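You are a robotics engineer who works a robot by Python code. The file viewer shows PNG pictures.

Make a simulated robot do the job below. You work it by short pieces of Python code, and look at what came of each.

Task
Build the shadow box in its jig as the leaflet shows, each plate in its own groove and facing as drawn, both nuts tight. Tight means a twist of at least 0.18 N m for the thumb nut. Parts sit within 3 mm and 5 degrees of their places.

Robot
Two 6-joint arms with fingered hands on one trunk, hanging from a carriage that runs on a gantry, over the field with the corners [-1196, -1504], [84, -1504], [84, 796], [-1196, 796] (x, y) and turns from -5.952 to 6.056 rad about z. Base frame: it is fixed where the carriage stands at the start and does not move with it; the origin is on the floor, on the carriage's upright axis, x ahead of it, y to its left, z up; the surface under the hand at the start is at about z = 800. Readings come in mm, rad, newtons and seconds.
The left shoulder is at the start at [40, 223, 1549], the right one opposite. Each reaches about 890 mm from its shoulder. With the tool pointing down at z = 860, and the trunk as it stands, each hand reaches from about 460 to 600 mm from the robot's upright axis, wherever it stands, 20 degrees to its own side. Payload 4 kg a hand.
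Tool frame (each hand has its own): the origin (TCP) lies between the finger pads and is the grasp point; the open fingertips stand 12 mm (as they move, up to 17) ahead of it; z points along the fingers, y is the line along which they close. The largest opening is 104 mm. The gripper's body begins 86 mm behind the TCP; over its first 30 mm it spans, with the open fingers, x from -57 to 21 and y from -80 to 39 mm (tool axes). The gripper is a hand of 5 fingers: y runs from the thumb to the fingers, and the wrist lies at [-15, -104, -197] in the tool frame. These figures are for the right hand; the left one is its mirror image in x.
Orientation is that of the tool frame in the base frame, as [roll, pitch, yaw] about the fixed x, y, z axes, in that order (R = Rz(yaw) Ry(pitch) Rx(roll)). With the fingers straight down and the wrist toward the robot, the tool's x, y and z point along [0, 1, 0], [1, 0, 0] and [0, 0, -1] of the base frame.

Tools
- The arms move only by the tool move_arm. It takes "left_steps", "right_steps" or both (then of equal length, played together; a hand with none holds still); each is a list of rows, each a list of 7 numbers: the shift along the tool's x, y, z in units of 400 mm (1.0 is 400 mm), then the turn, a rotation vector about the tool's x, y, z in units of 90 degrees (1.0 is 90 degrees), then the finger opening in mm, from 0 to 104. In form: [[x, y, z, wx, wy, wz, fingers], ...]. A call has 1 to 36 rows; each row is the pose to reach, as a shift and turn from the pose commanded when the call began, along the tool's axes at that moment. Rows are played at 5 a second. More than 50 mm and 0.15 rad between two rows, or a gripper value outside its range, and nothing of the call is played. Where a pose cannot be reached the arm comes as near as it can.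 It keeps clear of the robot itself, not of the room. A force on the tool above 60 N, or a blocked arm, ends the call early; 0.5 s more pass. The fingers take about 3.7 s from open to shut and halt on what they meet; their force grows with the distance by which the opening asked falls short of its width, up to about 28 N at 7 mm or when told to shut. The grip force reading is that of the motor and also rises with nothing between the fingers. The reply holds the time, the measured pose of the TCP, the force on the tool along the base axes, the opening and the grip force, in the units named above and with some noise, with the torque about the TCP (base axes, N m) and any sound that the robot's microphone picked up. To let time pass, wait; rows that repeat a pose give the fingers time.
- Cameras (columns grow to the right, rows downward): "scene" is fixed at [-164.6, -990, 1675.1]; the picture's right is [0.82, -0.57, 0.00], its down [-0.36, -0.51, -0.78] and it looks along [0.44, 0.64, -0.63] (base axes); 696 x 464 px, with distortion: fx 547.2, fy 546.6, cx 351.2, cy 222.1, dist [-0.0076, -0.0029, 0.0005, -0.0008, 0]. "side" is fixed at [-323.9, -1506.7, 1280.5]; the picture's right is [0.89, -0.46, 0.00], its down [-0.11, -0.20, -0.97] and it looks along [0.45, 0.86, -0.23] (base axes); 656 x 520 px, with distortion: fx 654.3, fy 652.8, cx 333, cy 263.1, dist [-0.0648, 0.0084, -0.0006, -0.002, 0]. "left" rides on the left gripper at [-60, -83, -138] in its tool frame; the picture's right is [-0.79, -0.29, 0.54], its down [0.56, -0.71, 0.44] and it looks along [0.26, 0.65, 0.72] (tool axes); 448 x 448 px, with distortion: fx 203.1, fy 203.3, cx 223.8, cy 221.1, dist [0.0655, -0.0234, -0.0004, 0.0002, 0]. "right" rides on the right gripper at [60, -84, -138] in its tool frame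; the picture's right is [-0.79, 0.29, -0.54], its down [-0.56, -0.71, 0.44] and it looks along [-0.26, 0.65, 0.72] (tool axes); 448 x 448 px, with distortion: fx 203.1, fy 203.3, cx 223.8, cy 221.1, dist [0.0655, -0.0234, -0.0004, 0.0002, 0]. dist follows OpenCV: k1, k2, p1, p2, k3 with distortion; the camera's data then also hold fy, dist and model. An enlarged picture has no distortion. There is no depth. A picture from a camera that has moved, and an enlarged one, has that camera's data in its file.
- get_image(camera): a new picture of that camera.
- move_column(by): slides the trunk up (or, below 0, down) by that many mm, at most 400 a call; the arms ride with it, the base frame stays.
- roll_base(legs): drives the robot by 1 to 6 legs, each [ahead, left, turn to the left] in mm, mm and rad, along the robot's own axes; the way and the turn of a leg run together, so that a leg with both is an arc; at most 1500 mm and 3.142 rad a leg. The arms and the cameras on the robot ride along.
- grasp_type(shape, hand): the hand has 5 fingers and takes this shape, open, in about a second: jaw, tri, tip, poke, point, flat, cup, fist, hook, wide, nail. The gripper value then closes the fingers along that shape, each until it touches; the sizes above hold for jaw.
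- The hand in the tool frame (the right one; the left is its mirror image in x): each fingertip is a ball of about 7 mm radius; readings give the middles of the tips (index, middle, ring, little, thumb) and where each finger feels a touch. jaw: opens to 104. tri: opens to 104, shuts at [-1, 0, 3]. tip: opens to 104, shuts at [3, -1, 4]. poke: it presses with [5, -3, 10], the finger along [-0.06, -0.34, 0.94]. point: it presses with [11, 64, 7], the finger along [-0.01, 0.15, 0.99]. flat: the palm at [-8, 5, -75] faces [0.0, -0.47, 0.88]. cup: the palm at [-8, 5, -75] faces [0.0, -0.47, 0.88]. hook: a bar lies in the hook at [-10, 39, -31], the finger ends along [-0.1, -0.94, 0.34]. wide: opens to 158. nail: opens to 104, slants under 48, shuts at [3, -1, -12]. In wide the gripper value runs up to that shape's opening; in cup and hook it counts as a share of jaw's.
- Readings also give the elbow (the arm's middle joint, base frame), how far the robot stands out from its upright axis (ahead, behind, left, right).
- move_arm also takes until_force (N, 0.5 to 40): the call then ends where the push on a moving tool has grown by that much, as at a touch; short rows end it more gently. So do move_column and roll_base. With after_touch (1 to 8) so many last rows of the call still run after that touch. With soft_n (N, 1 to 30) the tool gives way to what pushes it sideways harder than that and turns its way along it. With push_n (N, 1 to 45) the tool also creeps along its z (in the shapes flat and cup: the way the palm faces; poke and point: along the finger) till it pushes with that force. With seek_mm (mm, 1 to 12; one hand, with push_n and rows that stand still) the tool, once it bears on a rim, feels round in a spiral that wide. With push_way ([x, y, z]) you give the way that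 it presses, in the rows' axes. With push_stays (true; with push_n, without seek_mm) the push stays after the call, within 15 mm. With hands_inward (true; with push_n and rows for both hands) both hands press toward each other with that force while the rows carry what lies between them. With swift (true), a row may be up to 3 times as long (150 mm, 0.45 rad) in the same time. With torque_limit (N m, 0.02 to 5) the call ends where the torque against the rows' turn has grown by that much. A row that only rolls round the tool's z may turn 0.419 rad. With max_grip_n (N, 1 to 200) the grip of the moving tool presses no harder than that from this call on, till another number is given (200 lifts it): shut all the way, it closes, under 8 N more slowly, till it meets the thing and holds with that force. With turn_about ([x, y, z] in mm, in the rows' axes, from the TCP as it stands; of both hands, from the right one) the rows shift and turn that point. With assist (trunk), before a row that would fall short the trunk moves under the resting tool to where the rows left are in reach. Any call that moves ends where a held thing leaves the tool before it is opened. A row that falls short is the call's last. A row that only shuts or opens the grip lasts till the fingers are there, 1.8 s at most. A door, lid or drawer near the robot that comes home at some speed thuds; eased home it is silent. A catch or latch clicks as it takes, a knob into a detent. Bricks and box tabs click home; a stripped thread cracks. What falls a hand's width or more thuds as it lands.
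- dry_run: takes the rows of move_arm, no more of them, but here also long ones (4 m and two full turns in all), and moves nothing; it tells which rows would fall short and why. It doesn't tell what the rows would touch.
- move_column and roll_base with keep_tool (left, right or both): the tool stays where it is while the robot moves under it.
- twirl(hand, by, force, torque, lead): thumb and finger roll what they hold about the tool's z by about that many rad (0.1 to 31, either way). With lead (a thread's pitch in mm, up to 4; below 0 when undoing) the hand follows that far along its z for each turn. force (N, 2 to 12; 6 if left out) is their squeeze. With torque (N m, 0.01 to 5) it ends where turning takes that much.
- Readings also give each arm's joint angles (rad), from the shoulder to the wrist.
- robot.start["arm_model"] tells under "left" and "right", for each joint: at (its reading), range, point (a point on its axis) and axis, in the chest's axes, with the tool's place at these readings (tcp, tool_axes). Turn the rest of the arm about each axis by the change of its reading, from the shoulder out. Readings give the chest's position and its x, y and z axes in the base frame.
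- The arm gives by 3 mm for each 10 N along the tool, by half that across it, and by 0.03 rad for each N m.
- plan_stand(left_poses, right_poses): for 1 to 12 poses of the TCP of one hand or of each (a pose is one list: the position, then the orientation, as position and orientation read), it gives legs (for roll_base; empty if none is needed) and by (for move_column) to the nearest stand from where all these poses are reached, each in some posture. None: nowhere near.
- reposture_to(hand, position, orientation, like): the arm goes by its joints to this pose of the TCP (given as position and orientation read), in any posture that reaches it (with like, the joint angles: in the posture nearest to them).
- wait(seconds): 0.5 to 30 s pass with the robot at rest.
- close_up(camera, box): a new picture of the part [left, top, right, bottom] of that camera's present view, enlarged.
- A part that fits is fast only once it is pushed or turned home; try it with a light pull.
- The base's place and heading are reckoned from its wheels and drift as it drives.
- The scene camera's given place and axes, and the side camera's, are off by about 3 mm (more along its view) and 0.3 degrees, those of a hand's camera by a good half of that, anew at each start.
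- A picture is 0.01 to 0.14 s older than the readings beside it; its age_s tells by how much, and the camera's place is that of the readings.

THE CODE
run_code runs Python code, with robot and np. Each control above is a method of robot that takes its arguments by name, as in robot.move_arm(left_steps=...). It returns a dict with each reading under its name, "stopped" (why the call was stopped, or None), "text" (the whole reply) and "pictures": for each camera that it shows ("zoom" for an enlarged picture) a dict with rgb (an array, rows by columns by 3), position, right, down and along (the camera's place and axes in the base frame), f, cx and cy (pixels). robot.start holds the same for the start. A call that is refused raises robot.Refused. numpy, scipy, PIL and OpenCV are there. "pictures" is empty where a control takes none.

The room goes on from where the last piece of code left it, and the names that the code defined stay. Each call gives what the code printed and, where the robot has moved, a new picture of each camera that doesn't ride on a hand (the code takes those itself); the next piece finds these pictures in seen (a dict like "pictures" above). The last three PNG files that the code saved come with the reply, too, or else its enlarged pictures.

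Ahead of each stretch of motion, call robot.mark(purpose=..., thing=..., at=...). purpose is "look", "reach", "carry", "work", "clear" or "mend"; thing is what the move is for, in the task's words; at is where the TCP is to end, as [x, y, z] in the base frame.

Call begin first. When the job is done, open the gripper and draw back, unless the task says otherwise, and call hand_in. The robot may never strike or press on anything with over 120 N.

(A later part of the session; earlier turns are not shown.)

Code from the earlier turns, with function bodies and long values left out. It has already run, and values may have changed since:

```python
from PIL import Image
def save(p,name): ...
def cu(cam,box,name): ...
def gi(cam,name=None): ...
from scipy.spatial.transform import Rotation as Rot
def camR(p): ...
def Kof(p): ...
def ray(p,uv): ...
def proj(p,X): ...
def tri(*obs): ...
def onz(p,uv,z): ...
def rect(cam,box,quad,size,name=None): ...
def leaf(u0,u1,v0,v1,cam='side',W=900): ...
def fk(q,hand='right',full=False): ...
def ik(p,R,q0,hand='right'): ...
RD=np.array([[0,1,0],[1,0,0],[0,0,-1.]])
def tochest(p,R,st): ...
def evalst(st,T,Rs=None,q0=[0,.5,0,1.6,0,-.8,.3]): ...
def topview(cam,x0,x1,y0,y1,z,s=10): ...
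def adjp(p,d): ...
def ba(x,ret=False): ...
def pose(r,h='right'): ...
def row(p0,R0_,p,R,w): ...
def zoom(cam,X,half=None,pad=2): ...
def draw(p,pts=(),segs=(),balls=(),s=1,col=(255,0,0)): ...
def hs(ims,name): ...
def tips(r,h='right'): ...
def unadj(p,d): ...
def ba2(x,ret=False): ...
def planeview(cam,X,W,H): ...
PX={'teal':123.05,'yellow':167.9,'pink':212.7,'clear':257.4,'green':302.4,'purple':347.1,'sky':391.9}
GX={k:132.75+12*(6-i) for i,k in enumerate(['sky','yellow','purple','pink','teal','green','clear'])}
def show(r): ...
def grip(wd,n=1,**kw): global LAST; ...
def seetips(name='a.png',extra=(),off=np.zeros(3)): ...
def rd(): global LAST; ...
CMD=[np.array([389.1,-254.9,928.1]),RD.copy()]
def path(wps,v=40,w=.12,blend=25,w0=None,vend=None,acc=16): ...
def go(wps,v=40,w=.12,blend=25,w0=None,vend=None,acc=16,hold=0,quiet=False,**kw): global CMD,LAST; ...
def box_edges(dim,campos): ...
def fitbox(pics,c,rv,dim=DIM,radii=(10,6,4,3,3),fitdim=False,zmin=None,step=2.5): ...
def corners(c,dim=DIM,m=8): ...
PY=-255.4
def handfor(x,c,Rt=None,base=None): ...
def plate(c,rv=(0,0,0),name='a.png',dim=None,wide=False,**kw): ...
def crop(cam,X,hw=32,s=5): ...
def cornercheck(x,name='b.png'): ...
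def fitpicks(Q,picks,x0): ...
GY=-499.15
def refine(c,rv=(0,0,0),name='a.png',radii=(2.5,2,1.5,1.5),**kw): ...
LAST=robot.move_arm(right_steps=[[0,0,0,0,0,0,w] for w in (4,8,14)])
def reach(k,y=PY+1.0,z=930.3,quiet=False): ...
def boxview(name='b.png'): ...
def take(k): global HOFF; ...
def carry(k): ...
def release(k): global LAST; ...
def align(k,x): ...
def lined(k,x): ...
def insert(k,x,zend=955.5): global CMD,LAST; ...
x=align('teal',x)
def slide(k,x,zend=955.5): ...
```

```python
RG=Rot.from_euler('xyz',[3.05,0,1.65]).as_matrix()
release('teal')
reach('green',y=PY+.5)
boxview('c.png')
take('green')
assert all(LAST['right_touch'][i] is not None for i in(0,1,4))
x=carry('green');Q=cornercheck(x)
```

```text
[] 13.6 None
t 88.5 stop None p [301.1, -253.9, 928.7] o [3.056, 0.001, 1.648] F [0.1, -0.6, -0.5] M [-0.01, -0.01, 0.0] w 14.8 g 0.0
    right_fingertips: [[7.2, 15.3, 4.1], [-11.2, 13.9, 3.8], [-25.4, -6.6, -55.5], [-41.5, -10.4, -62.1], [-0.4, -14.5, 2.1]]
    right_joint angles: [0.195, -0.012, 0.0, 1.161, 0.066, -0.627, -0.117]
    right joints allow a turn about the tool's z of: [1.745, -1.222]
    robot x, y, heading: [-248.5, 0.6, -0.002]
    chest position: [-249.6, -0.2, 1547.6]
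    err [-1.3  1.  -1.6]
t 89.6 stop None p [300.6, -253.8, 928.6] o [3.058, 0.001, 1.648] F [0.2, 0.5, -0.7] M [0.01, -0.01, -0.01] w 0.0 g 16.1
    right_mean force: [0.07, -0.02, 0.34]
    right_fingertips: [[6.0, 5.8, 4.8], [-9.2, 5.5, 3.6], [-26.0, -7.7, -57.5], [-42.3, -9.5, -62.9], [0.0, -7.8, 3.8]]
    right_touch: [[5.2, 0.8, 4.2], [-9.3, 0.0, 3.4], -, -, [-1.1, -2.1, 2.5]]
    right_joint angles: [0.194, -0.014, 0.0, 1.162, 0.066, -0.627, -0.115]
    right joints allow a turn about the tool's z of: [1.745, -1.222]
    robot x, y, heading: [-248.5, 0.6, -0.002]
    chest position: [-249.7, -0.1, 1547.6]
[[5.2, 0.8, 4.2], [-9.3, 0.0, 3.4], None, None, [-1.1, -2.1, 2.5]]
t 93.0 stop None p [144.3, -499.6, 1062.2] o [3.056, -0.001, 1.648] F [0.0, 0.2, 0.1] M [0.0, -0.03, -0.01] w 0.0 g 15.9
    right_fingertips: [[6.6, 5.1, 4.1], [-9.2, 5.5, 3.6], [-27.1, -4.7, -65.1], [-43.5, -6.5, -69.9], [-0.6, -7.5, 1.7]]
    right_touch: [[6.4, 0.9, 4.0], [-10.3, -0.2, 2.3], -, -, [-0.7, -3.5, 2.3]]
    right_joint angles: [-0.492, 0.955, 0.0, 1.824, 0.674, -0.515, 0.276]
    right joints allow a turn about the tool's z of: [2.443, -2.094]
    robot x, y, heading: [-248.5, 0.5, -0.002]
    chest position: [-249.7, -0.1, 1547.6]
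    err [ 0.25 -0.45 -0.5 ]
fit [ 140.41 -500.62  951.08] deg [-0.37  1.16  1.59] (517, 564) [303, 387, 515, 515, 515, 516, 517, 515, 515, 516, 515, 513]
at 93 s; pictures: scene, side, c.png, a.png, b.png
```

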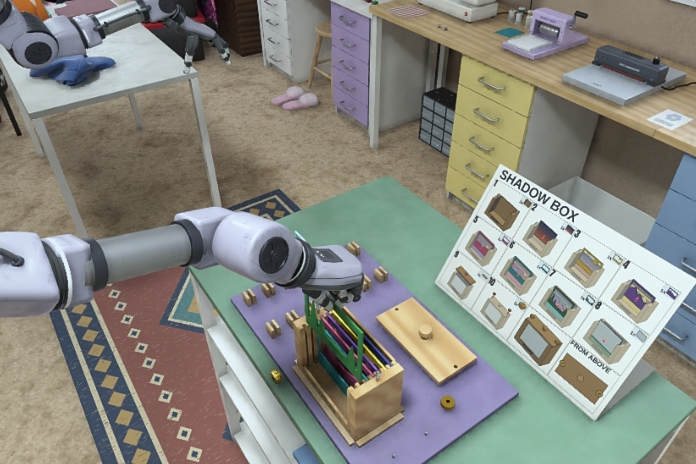

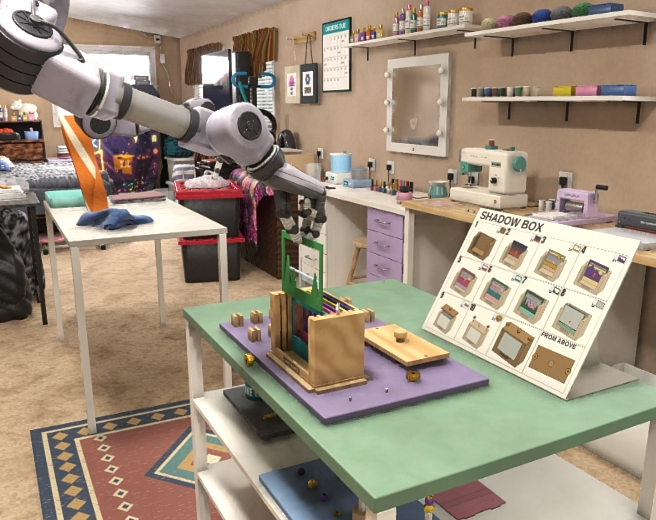

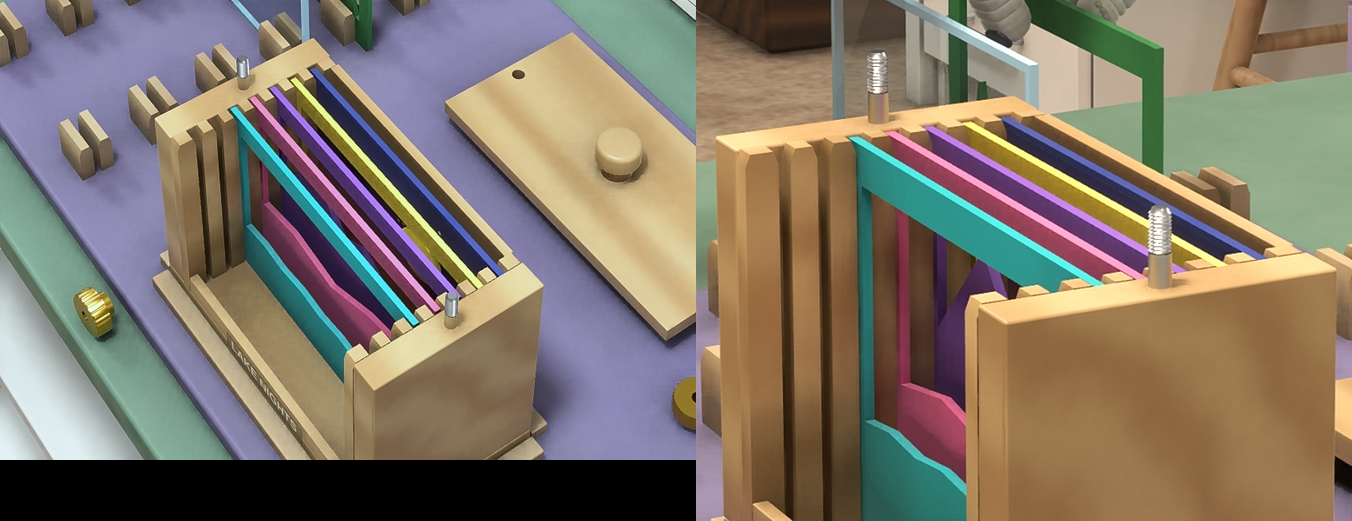

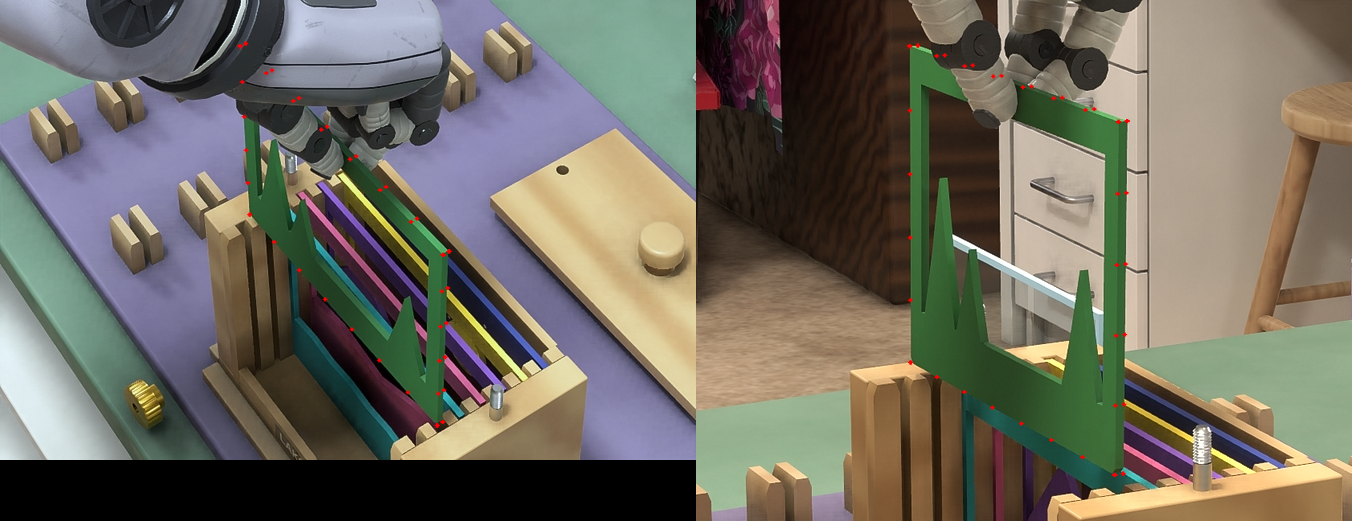

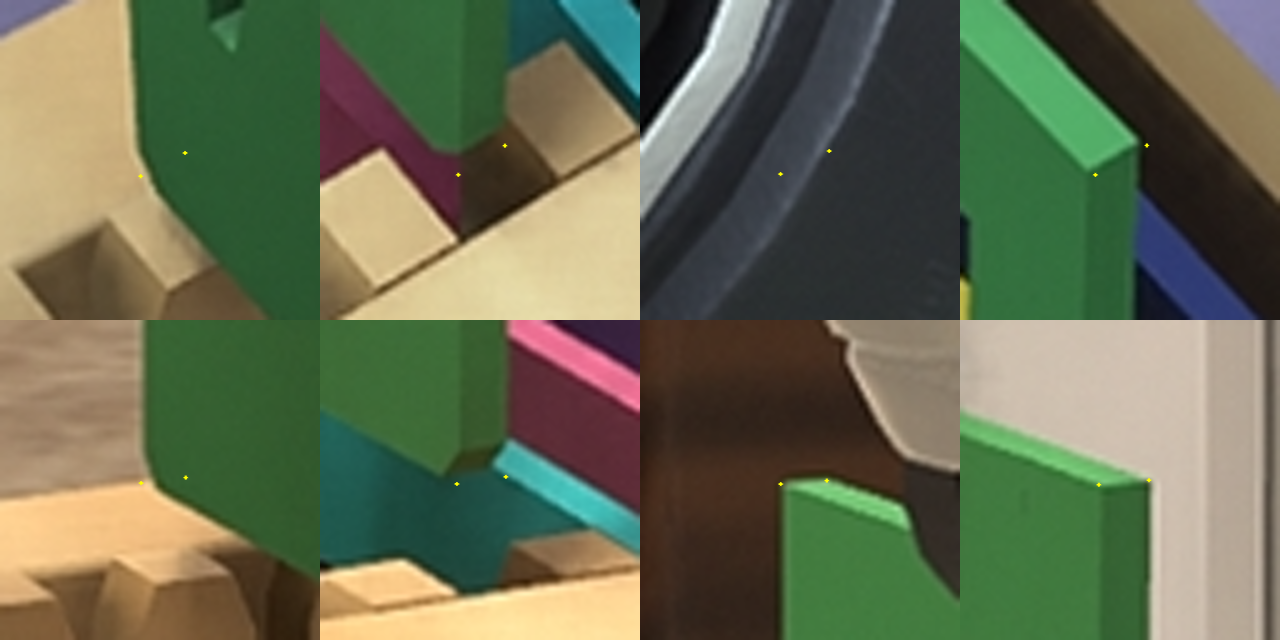

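```python
def lined(k,x):
    e=abs(x[0]-GX[k])+abs(x[5]-.002)*77
    print('mouth error',e,x[1]-GY)
    return e<2.5 and abs(x[1]-GY)<2.5 and abs(x[3])<.012
x=align('green',x)
if lined('green',x): y=slide('green',x)
```

```text
fit [ 144.74 -500.22  948.19] deg [-0.09 -0.2   0.57] (437, 526) [435, 436, 436, 436, 434, 435, 437, 436]
mouth error 0.617227265762033 -1.0703032449976604
t 98.7 stop None p [145.1, -497.8, 955.3] o [3.029, -0.002, 1.622] F [-0.6, -0.5, 0.8] M [-0.01, -0.06, 0.0] w 0.0 g 16.0
    right_fingertips: [[6.6, 5.1, 4.1], [-9.2, 5.5, 3.6], [-27.4, -3.1, -65.4], [-43.5, -6.9, -70.9], [-2.2, -7.2, 2.1]]
    right_touch: [[6.4, 0.6, 3.7], [-10.0, 0.2, 2.8], -, -, [-0.7, -2.8, 3.5]]
    right_joint angles: [-0.278, 0.634, 0.0, 1.496, 0.796, -0.482, -0.197]
    right joints allow a turn about the tool's z of: [3.316, -2.443]
    robot x, y, heading: [-248.5, 0.6, -0.002]
    chest position: [-249.7, -0.1, 1547.6]
    err [-0.89  0.3  -0.2 ]
[ 147.85 -499.56  844.44] [-0.39 -1.7   0.12] (159, 202)
at 99 s; pictures: scene, side, a.png, b.png
```

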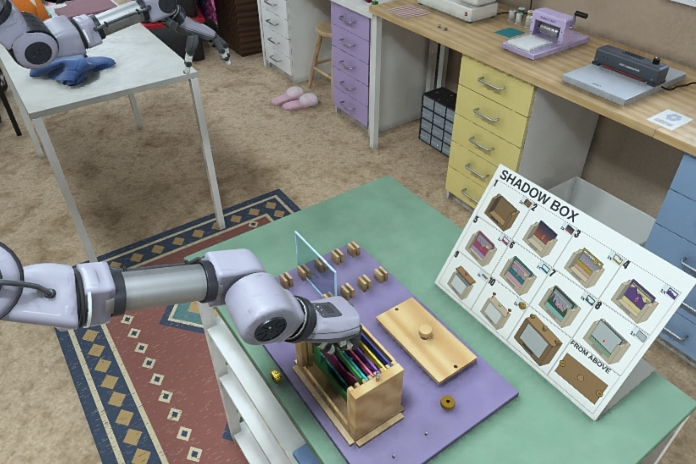

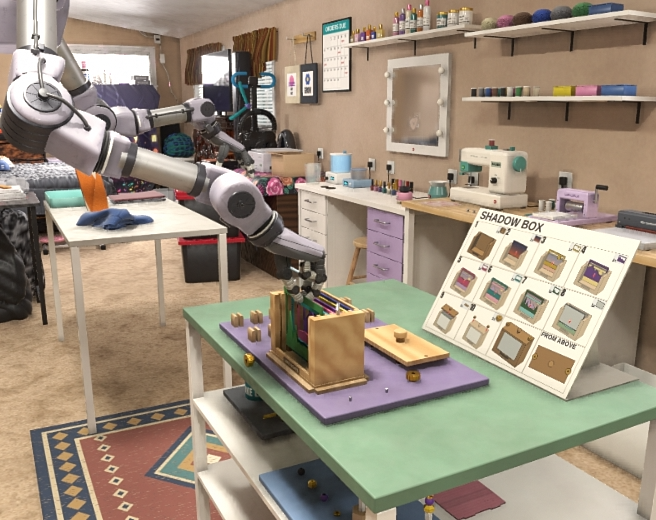

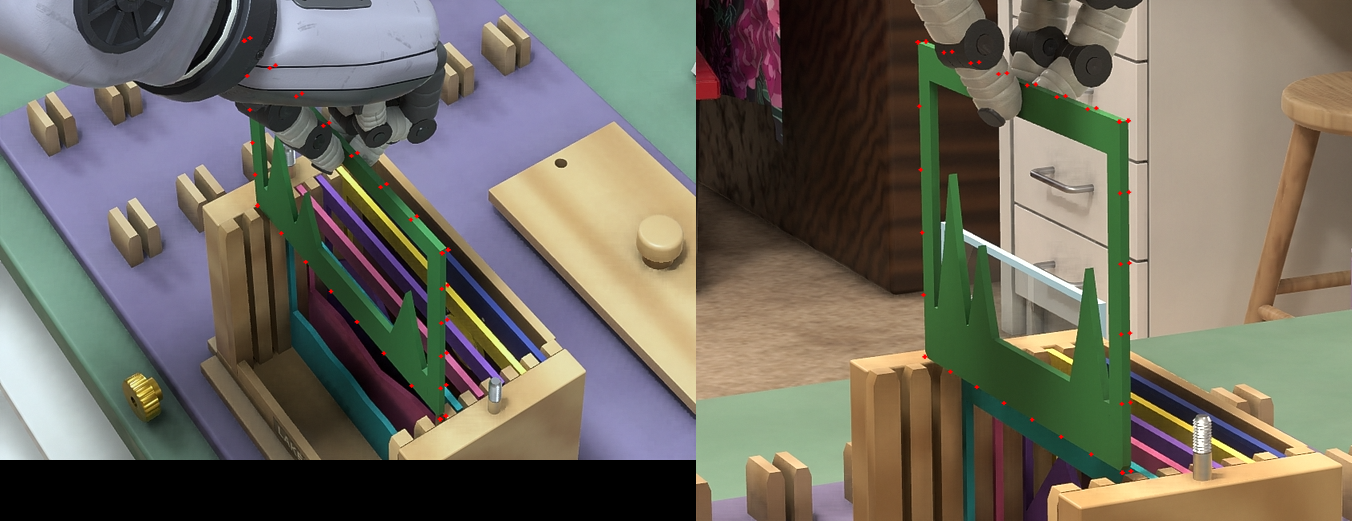

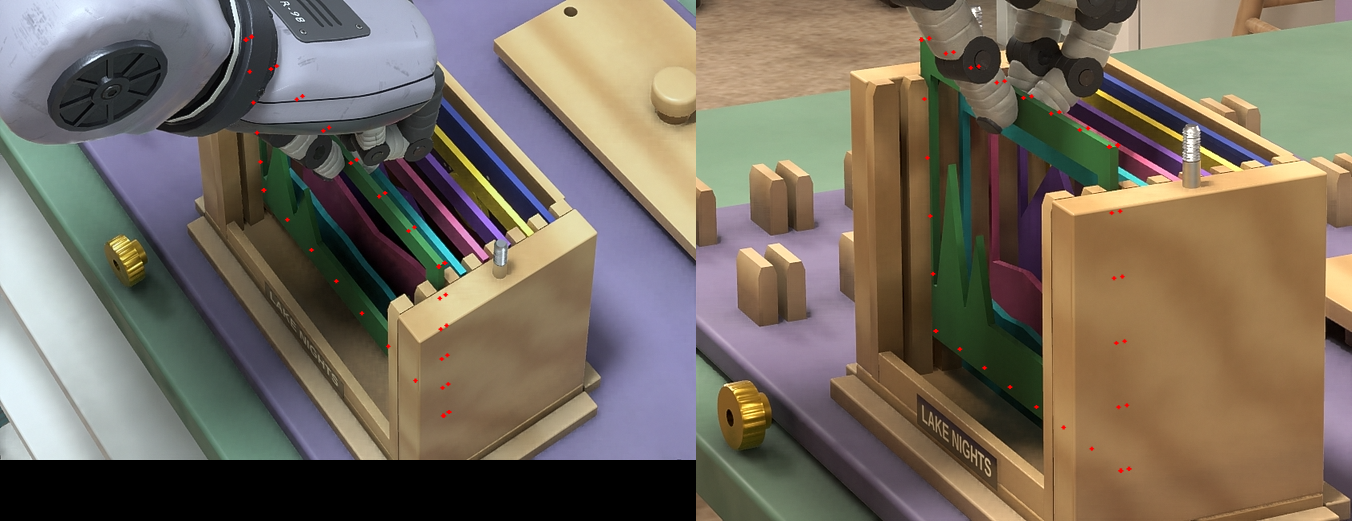

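```python
xc=plate([PX['clear'],PY,817.9],name='d.png')
RG=Rot.from_euler('xyz',[3.042,0,1.645]).as_matrix()
release('green')
reach('clear',y=PY+.3)
boxview('c.png')
take('clear')
assert all(LAST['right_touch'][i] is not None for i in(0,1,4))
x=carry('clear');Q=cornercheck(x)
```

```text
fit [ 259.13 -253.2   817.13] deg [ 0.72 -0.58  0.37] (310, 377) [307, 309, 310, 259, 302, 303, 282, 280]
[] 13.3 None
t 103.3 stop None p [256.9, -254.5, 930.5] o [3.043, 0.0, 1.645] F [-0.1, -0.6, -0.4] M [0.04, 0.01, -0.03] w 13.8 g 0.0
    right_fingertips: [[6.6, 14.5, 4.3], [-10.6, 13.7, 4.2], [-25.8, -7.1, -55.0], [-42.0, -10.0, -61.5], [-0.1, -14.9, 3.2]]
    right_joint angles: [0.047, -0.012, 0.0, 1.342, 0.068, -0.649, -0.113]
    right joints allow a turn about the tool's z of: [1.222, -1.745]
    robot x, y, heading: [-248.5, 0.6, -0.002]
    chest position: [-249.7, -0.1, 1547.6]
    err [-0.5  0.6  0.2]
t 104.8 stop None p [256.8, -254.4, 930.1] o [3.044, -0.003, 1.643] F [-0.2, 0.2, -0.2] M [-0.02, -0.03, 0.0] w 1.5 g 16.1
    right_mean force: [0.2, 0.05, 0.24]
    right_fingertips: [[6.2, 6.0, 3.5], [-10.0, 5.2, 3.3], [-25.9, -7.0, -59.2], [-42.0, -10.5, -66.2], [0.5, -7.0, 2.1]]
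    right_touch: [[6.1, 1.5, 2.8], [-10.1, -0.1, 1.9], -, -, [-1.1, -1.0, 2.2]]
    right_joint angles: [0.047, -0.012, 0.0, 1.342, 0.066, -0.648, -0.113]
    right joints allow a turn about the tool's z of: [1.222, -1.745]
    robot x, y, heading: [-248.5, 0.6, -0.002]
    chest position: [-249.7, -0.1, 1547.6]
[[6.1, 1.5, 2.8], [-10.1, -0.1, 1.9], None, None, [-1.1, -1.0, 2.2]]
t 108.2 stop None p [131.7, -499.8, 1063.7] o [3.044, -0.001, 1.643] F [-0.2, -0.1, -0.1] M [-0.02, -0.02, -0.01] w 0.2 g 16.1
    right_fingertips: [[6.2, 6.0, 3.5], [-10.0, 5.2, 3.3], [-27.3, -5.2, -65.3], [-42.8, -7.4, -70.5], [0.5, -7.0, 2.1]]
    right_touch: [[6.3, 1.6, 2.9], [-9.6, 0.3, 3.0], -, -, [-0.2, -2.9, 2.6]]
    right_joint angles: [-0.572, 0.997, 0.0, 1.843, 0.595, -0.442, 0.387]
    right joints allow a turn about the tool's z of: [2.443, -0.175]
    robot x, y, heading: [-248.5, 0.5, -0.002]
    chest position: [-249.7, -0.1, 1547.6]
    err [-0.35 -0.65 -0.5 ]
fit [ 131.57 -495.39  951.54] deg [ 0.8   0.13 -0.01] (416, 512) [311, 413, 413, 403, 416, 415, 412, 413, 414, 413, 415, 408]
at 108 s; pictures: scene, side, c.png, a.png, b.png
```

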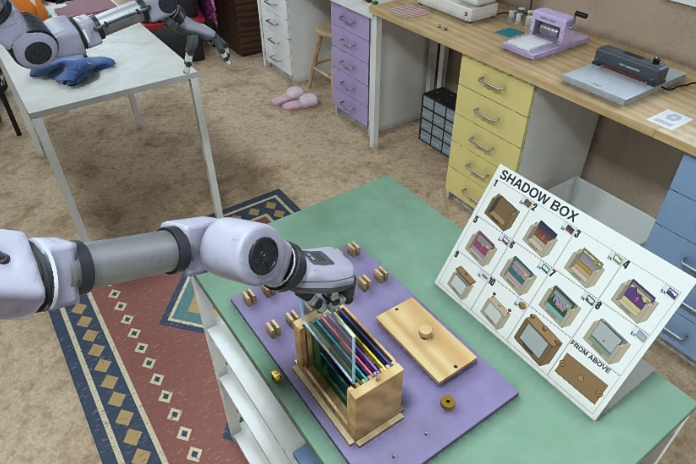

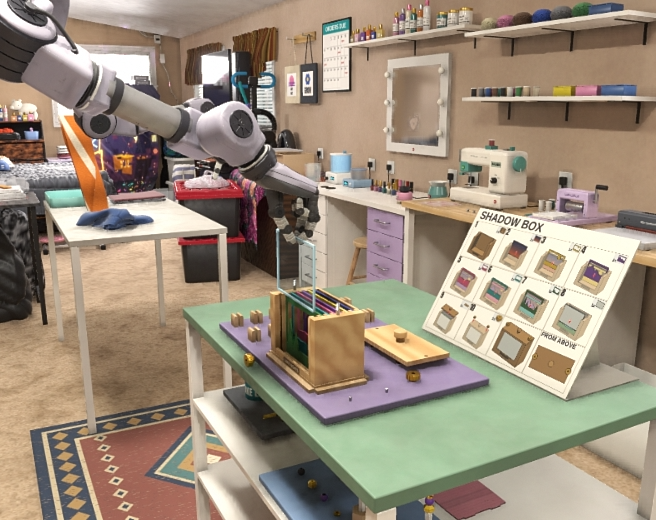

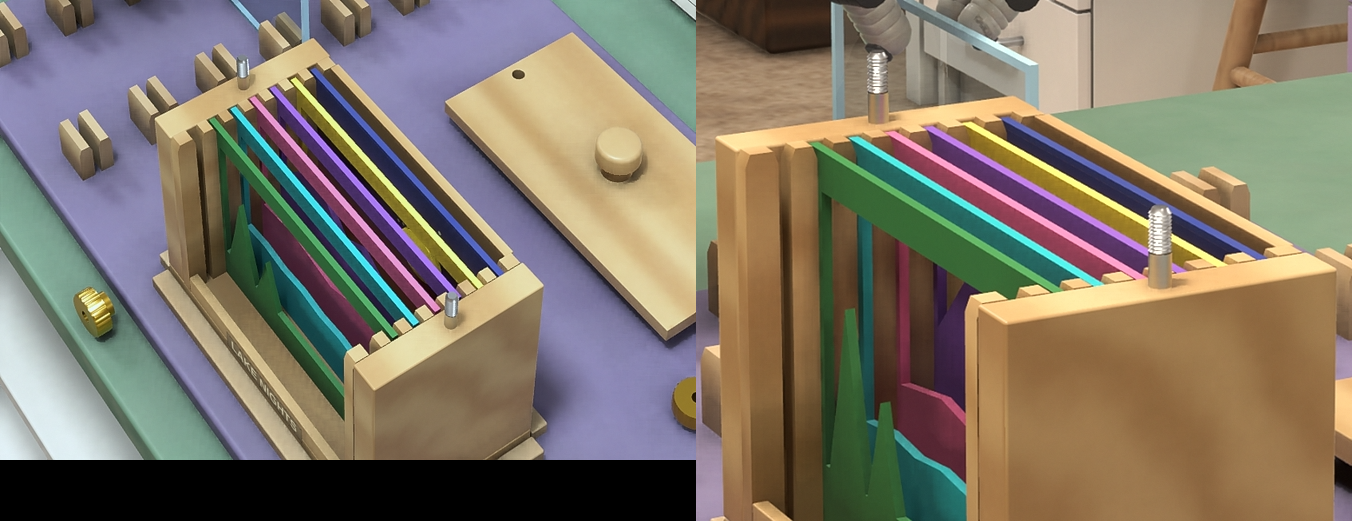

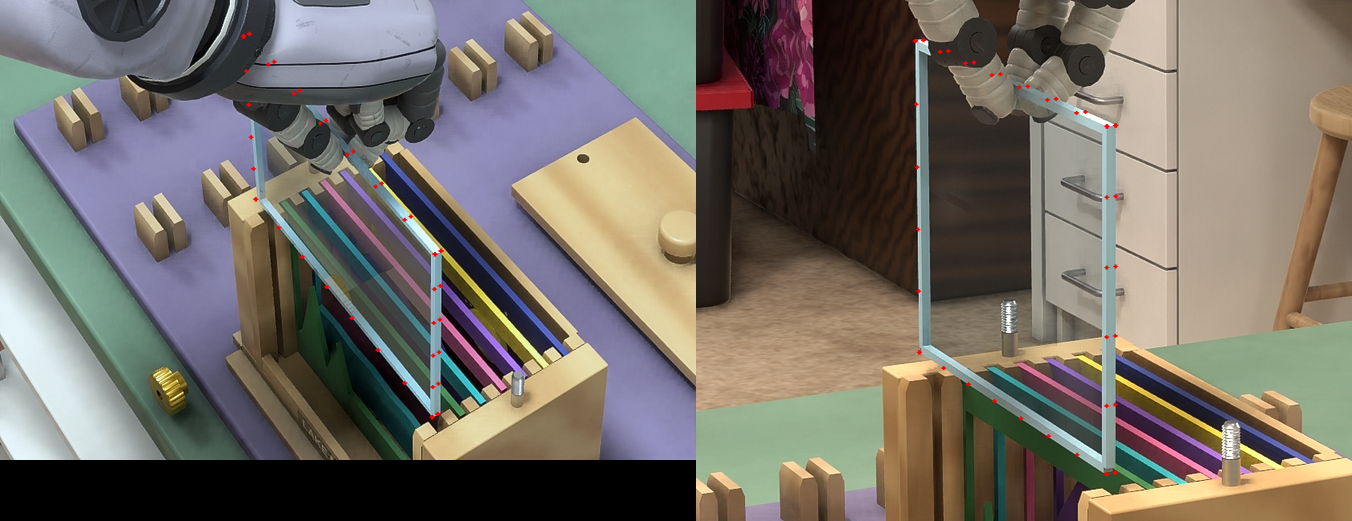

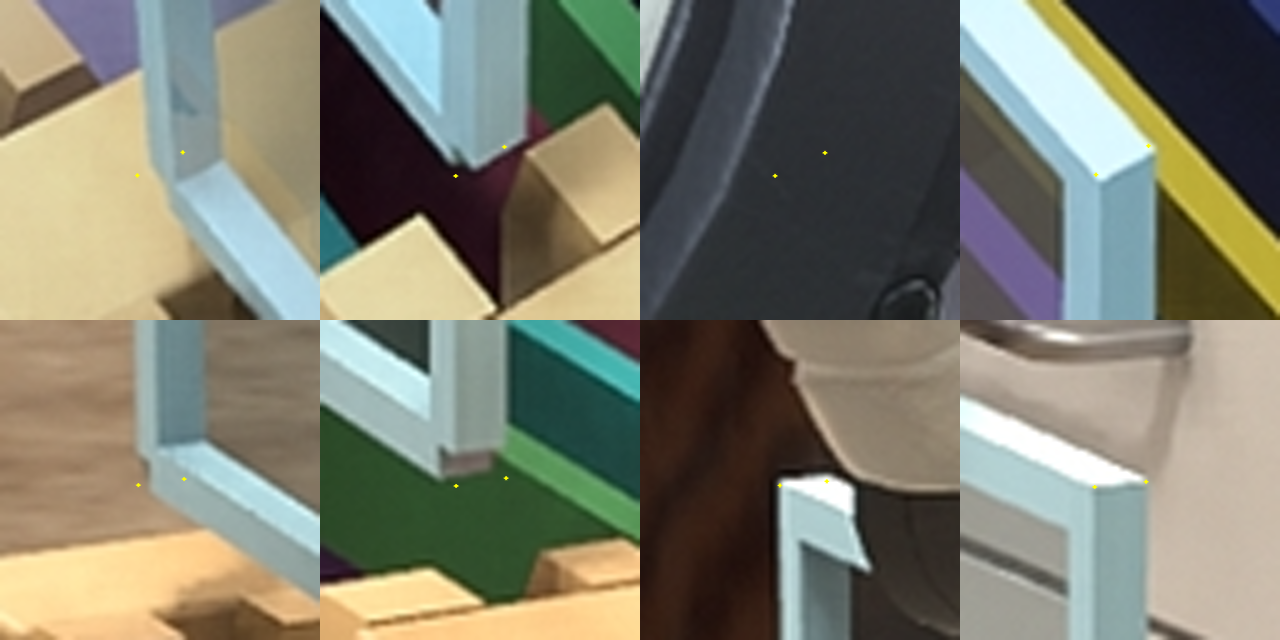

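```python
DIM=np.array([3.6,155.15,114.8])
picks=[('scene',0,-1,(153,184)),('scene',1,-1,(156,188)),('scene',3,-1,(141,181)),('scene',3,1,(196,150)),('side',0,-1,(136,162)),('side',1,-1,(137,168.6)),('side',2,-1,(139,162)),('side',3,-1,(135,167)),('side',3,1,(188,162))]
x=fitpicks(Q,picks,x)
y=refine(x[:3],x[3:6],radii=(1.5,1.5))
x=(x+y)/2
pm,Rm=pose(LAST)
p,R=handfor(x,[GX['clear'],GY,947.5],base=[(CMD[0]+pm)/2,CMD[1]])
go([(p,R,0)],v=8,w=.04)
y=refine([GX['clear'],GY,947.5],radii=(2,1.5,1.5));Q=cornercheck(y)
```

```text
[ 131.84 -496.36  951.78] [ 0.75 -0.11 -0.02] 9.844088033048251
[ 131.66 -496.11  951.71] [ 0.79 -0.01 -0.05] (501, 540)
t 108.9 stop None p [131.9, -498.8, 1059.6] o [3.046, 0.015, 1.645] F [-0.3, 1.1, -0.6] M [-0.01, -0.02, 0.0] w 0.2 g 15.9
    right_fingertips: [[6.2, 6.0, 3.5], [-10.0, 5.2, 3.3], [-27.3, -5.2, -65.3], [-42.8, -7.4, -70.5], [0.5, -7.0, 2.1]]
    right_touch: [[5.9, 1.0, 2.2], [-10.3, 0.0, 3.3], -, -, [-1.6, -1.9, 3.6]]
    right_joint angles: [-0.55, 0.965, 0.0, 1.834, 0.588, -0.464, 0.353]
    right joints allow a turn about the tool's z of: [2.443, -0.175]
    robot x, y, heading: [-248.5, 0.6, -0.002]
    chest position: [-249.8, -0.0, 1547.6]
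    err [-1.09  2.24 -0.14]
[ 132.16 -500.17  947.48] [-0.26  0.09 -0.19] (500, 544)
at 109 s; pictures: scene, side, a.png, b.png
```

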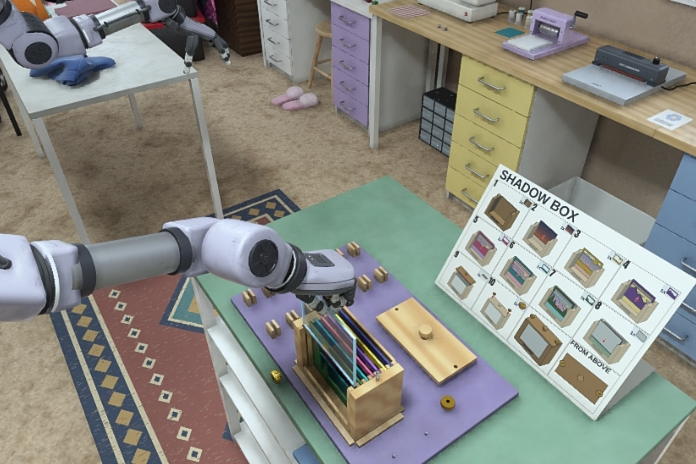

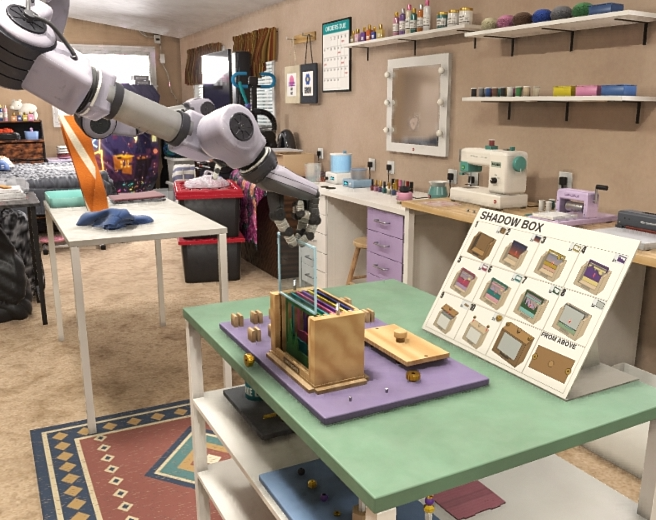

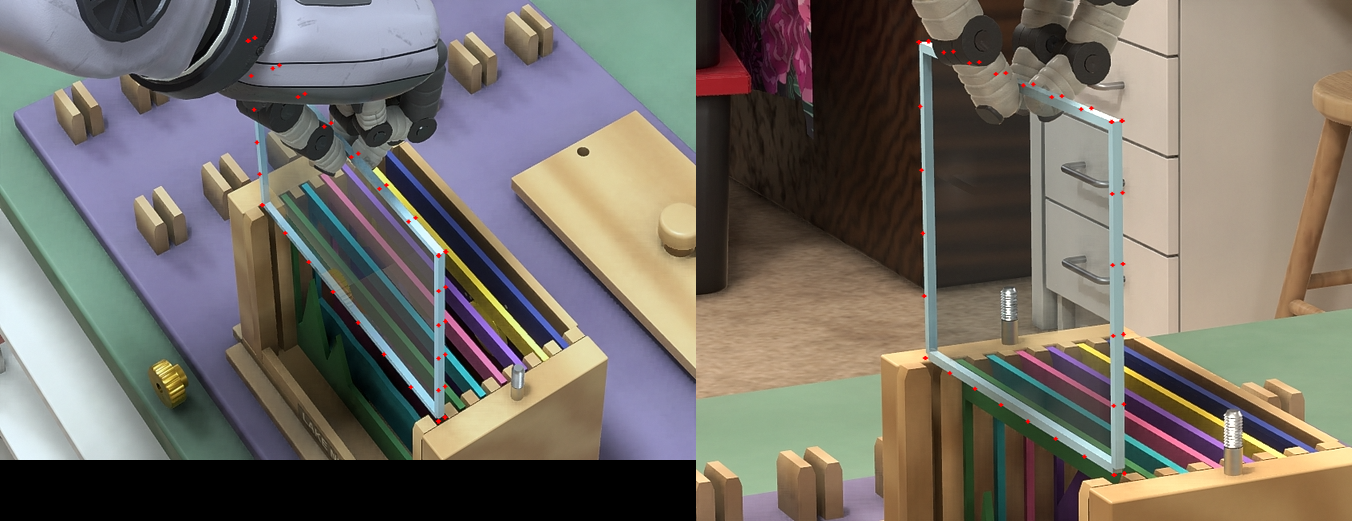

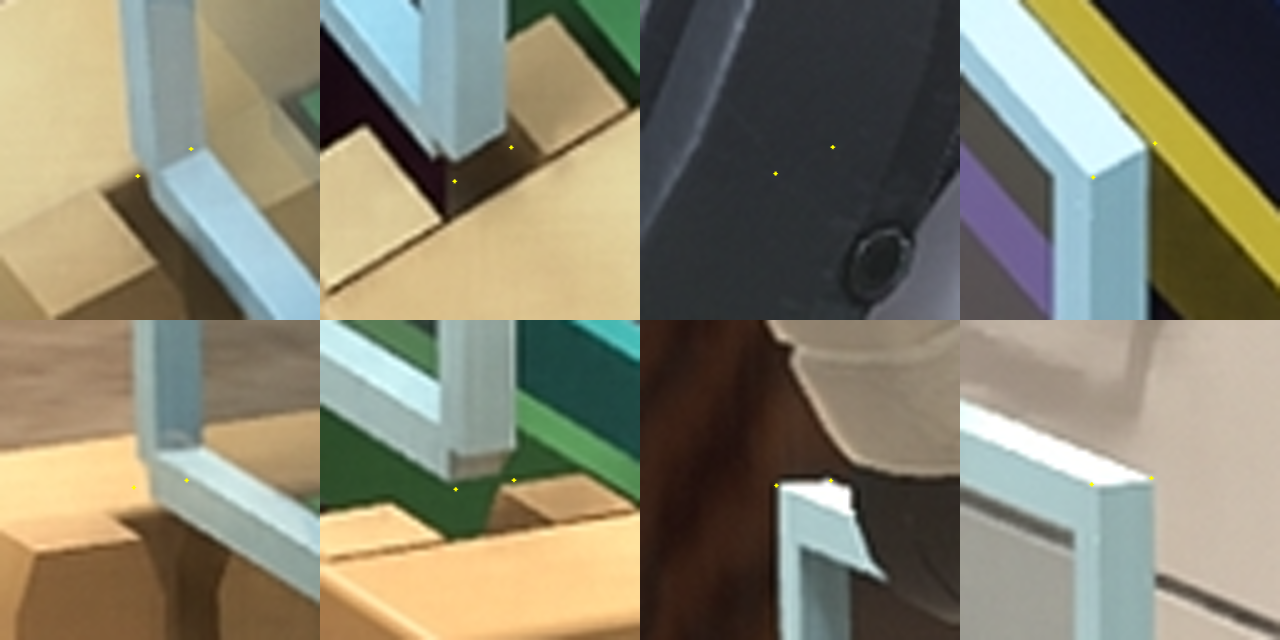

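```python
y=slide('clear',y)
LD=np.array([95.,189.5,8.])
def lidfit(c,rv=(0,0,0),radii=(5,3,2,2),name='a.png',fitdim=False):
    pics=[zoom(cam,corners(c,LD+[0,0,25])) for cam in('scene','side')]
    y,n,ims=fitbox(pics,np.array(c,float),np.array(rv,float),LD,radii=radii,fitdim=fitdim);print(y[:3],np.degrees(y[3:6]),y[6:],n);hs(ims,name);return y
xl=lidfit([353,-499.5,830],fitdim=True)
```

```text
t 110.3 stop stopped in row 5 (right hand): the force on the tool changed by as much as was asked; the commanded pose now lies on the row's line, as far along as the tool got p [133.9, -498.8, 1053.2] o [3.046, 0.015, 1.653] F [0.3, 0.2, -1.5] M [0.0, -0.02, 0.0] w 0.3 g 15.9
    right_fingertips: [[6.2, 6.0, 3.5], [-10.0, 5.2, 3.3], [-27.3, -5.2, -65.3], [-42.8, -7.4, -70.5], [0.5, -7.0, 2.1]]
    right_touch: [[5.9, 2.5, 3.1], [-9.0, 0.4, 3.3], -, -, [0.0, -2.1, 2.8]]
    right_joint angles: [-0.527, 0.939, 0.0, 1.819, 0.621, -0.475, 0.288]
    right joints allow a turn about the tool's z of: [2.443, -2.094]
    robot x, y, heading: [-248.5, 0.5, -0.002]
    chest position: [-249.6, -0.0, 1547.5]
    stopped in row 5 (right hand): the force on the tool changed by as much as was asked; the commanded pose now lies on the row's line, as far along as the tool got
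    err [ 0.49  1.52 97.7 ]
[ 132.43 -499.87  941.2 ] [-0.49  0.45 -0.06] (333, 385)
[ 352.96 -499.16  829.3 ] [ 0.16 -0.05  0.16] [ 95.56 189.48   8.52] (652, 656)
at 110 s; pictures: scene, side, b.png, a.png
```

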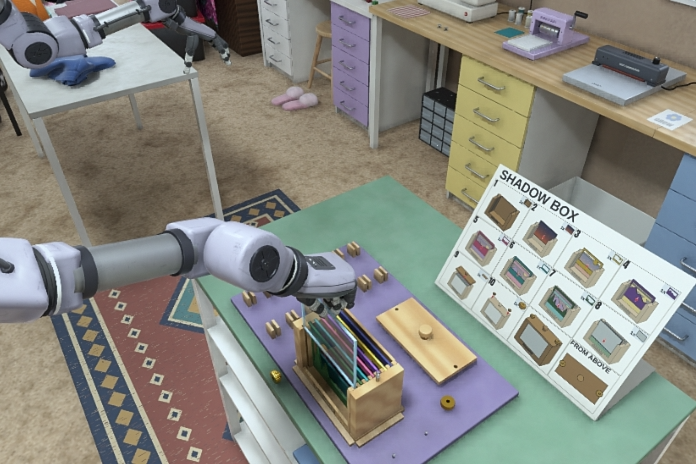

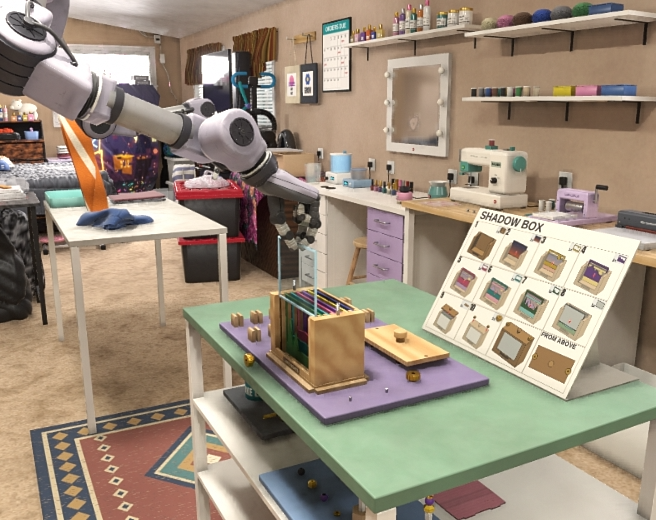

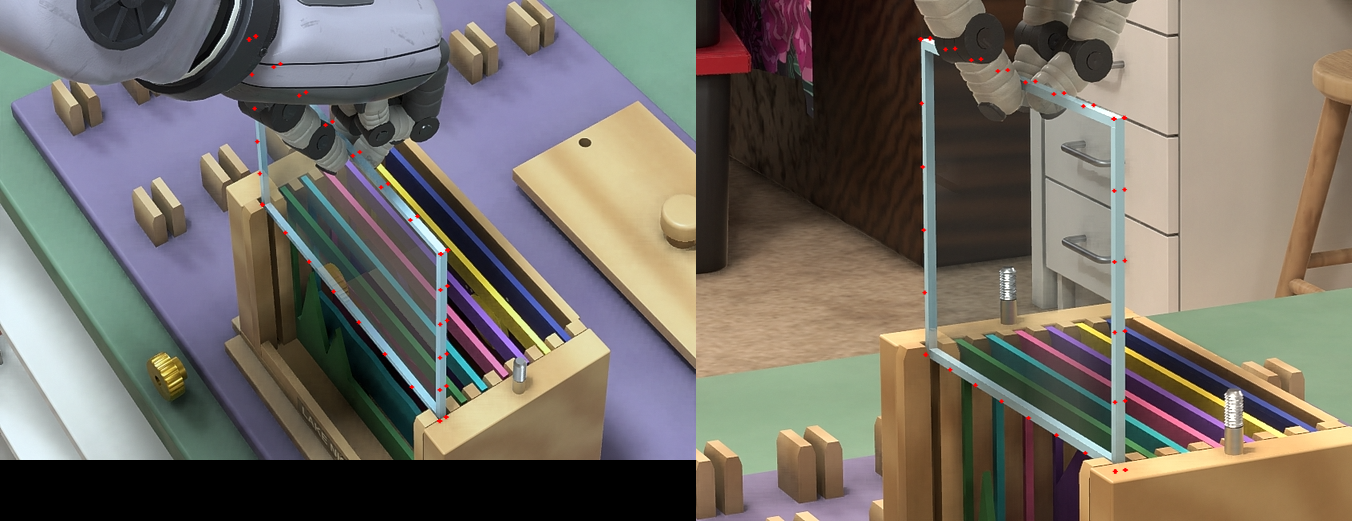

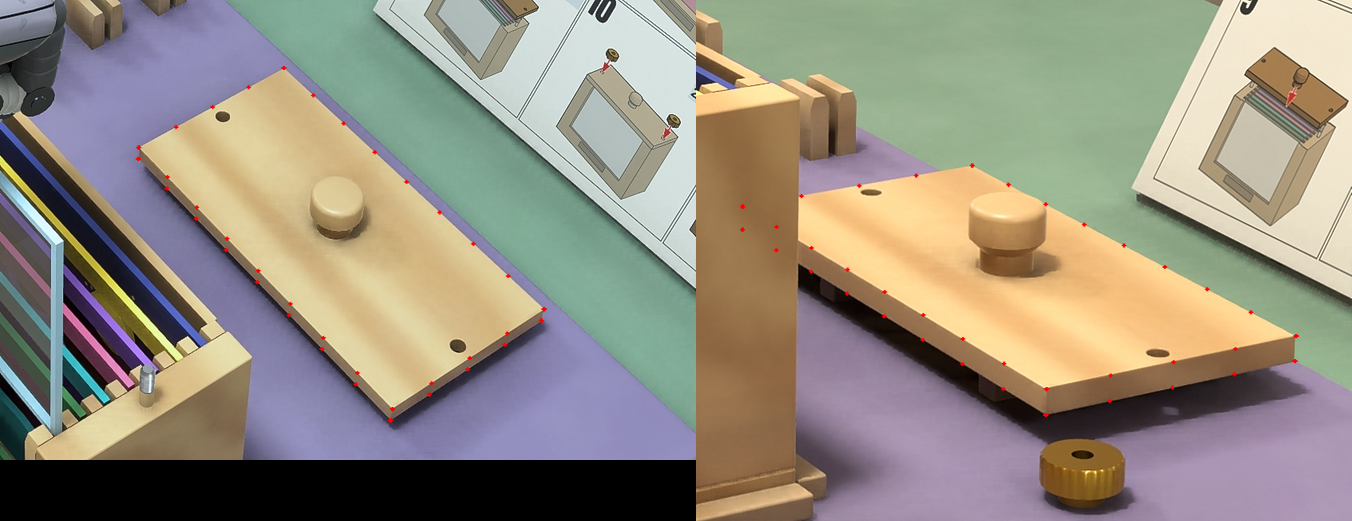

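```python
p=CMD[0]+[-.5,0,0];R=Rot.from_rotvec(np.radians([.4,-.3,.1])).as_matrix()@CMD[1]
go([(p+[0,0,-2],R,0),([p[0],p[1],955.5],R,0)],v=5,acc=1.7,vend=3,blend=1,until_force=5)
y=refine([GX['clear'],GY,LAST['right_position'][2]-HOFF-.5],zmin=948,radii=(2,1.5),name='b.png')
```

```text
t 115.2 stop None p [131.9, -499.7, 955.8] o [3.042, 0.01, 1.653] F [0.6, -0.3, -0.4] M [-0.01, -0.01, 0.01] w 0.5 g 16.4
    right_fingertips: [[6.2, 6.0, 3.5], [-10.0, 5.2, 3.3], [-27.0, -4.3, -66.1], [-43.2, -8.1, -71.2], [0.5, -7.0, 2.1]]
    right_touch: [[6.1, 1.5, 3.5], [-9.9, 0.2, 2.9], -, -, [-0.8, -1.7, 3.0]]
    right_joint angles: [-0.316, 0.658, 0.0, 1.518, 0.827, -0.473, -0.232]
    right joints allow a turn about the tool's z of: [3.316, -2.443]
    robot x, y, heading: [-248.5, 0.5, -0.002]
    chest position: [-249.7, -0.1, 1547.6]
    err [-1.5 -0.9  0.3]
[ 128.25 -500.9   843.5 ] [-0.43  1.88  0.01] (176, 200)
at 115 s; pictures: scene, side, b.png
```

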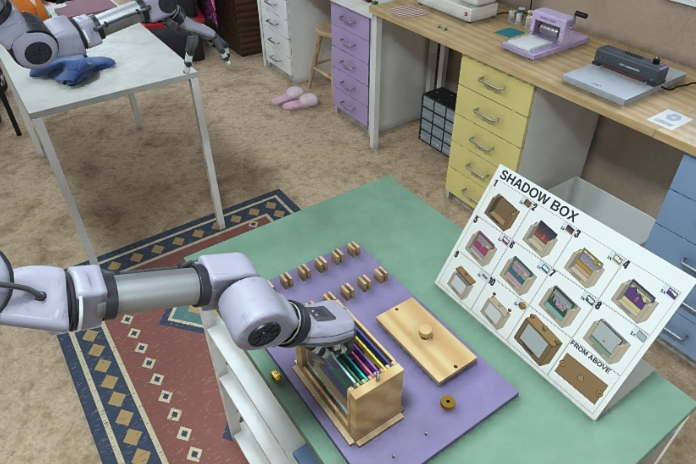

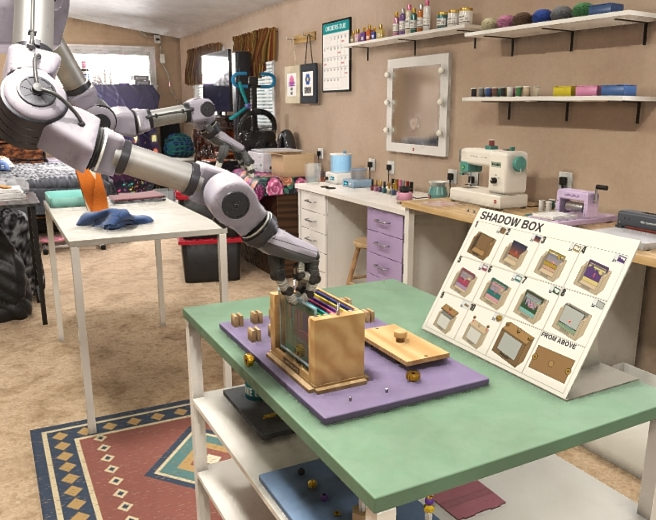

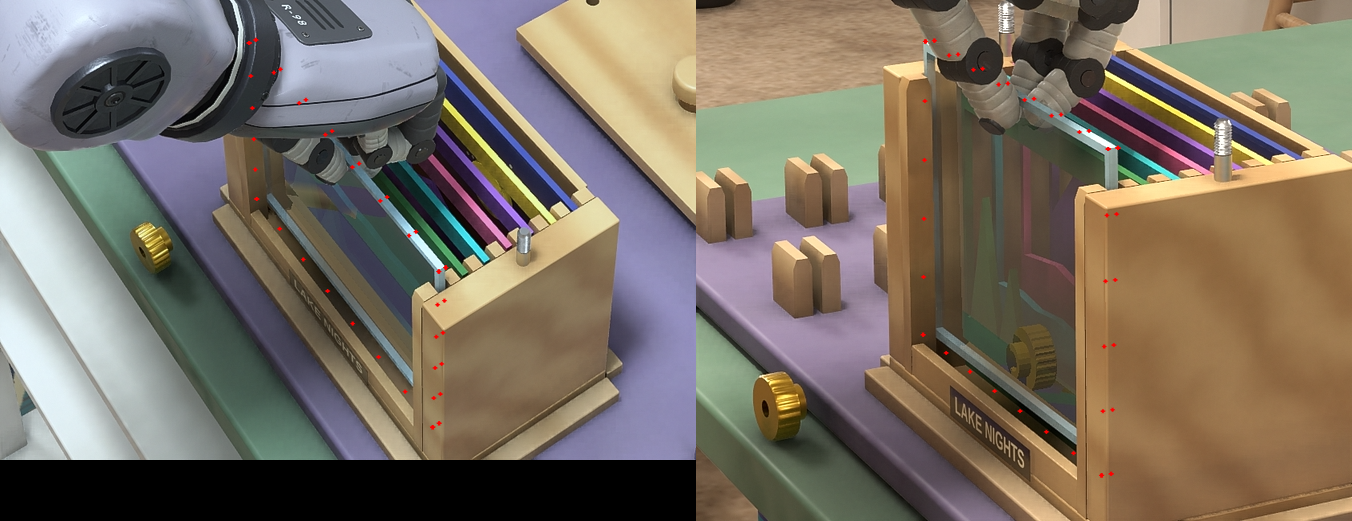

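```python
Rz=lambda a:Rot.from_euler('z',a).as_matrix()
RA=np.array([[0,0,1],[0,-1,0],[1,0,0.]]).T  # x up, y right, z ahead
print(np.linalg.det(RA))
T2=[(352.5,-500,856),(169,-499,1010),(169,-586,962),(169,-412,990),(295,-629,829)]
R2=[RD,RD,Rz(-.5)@RD,Rz(-.5)@RD,Rz(-.5)@RD]
for st in [(-250,0,1400,0),(-250,0,1350,0),(-250,0,1300,0),(-250,0,1250,0),(-250,-100,1400,0),(-250,-100,1450,0)]:
    o=evalst(st,T2,R2);print(st,[(round(a[0]),round(float(a[1]),2),round(float(a[3][3]),2)) for a in o])
    sols=[]
    for q0_ in ([0,.2,0,1,1.5,1,0],[-.5,.1,0,1,-1,1.2,0],[-.5,.1,0,1,0,1.2,1.5],[-.5,.1,0,1,0,1.2,-1.5],[-.5,.1,0,1,2.5,-1.2,-1]):
        q,e,m=ik(*tochest((73,-398,814),RA,st),q0_)
        if e<3 and not any(np.allclose(q,s,atol=.05) for s in sols):sols.append(q);print('    rim',q,round(m,2))
Image.fromarray(topview('scene',20,130,-450,-350,800,s=7)).save('a.png')
c=np.array([76,-398,812]);ZA=zoom('scene',c,58);ZB=zoom('side',c,55)
hs([draw(ZA),draw(ZB)],'b.png')
```

```text
1.0
(-250, 0, 1400, 0) [(0, 0.74, 0.78), (5, 0.52, 1.97), (0, 0.77, 1.75), (0, 0.4, 2.11), (1, 0.23, 0.27)]
    rim [-0.34  0.06  0.    1.15  0.87  0.94  1.02] 0.46
(-250, 0, 1350, 0) [(0, 0.85, 1.03), (27, 0.48, 2.03), (5, 0.55, 1.84), (0, 0.29, 2.23), (0, 0.78, 0.81)]
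    rim [-0.48  0.09  0.    1.49  1.04  0.82  0.81] 0.49
(-250, 0, 1300, 0) [(0, 0.9, 1.2), (42, 0.44, 2.07), (26, 0.62, 1.89), (0, 0.19, 2.32), (0, 1.01, 1.04)]
    rim [-0.59  0.13  0.    1.76  1.23  0.77  0.6 ] 0.54
(-250, 0, 1250, 0) [(0, 0.81, 1.32), (49, 0.43, 2.08), (40, 0.59, 1.92), (0, 0.12, 2.4), (0, 0.98, 1.2)]
    rim [-0.68  0.21  0.    1.98  1.44  0.77  0.4 ] 0.47
(-250, -100, 1400, 0) [(0, 0.66, 1.08), (0, 0.32, 2.19), (0, 0.56, 1.96), (0, 0.36, 2.14), (0, 0.8, 0.96)]
    rim [-0.34 -0.14  0.    1.15  0.73  1.    0.96] 0.26
(-250, -100, 1450, 0) [(0, 0.63, 0.82), (0, 0.44, 2.07), (0, 0.7, 1.82), (0, 0.37, 2.02), (0, 0.58, 0.62)]
    rim [-0.09 -0.12  0.    0.59  0.67  1.24  1.17] 0.28
at 115 s; pictures: a.png, b.png
```

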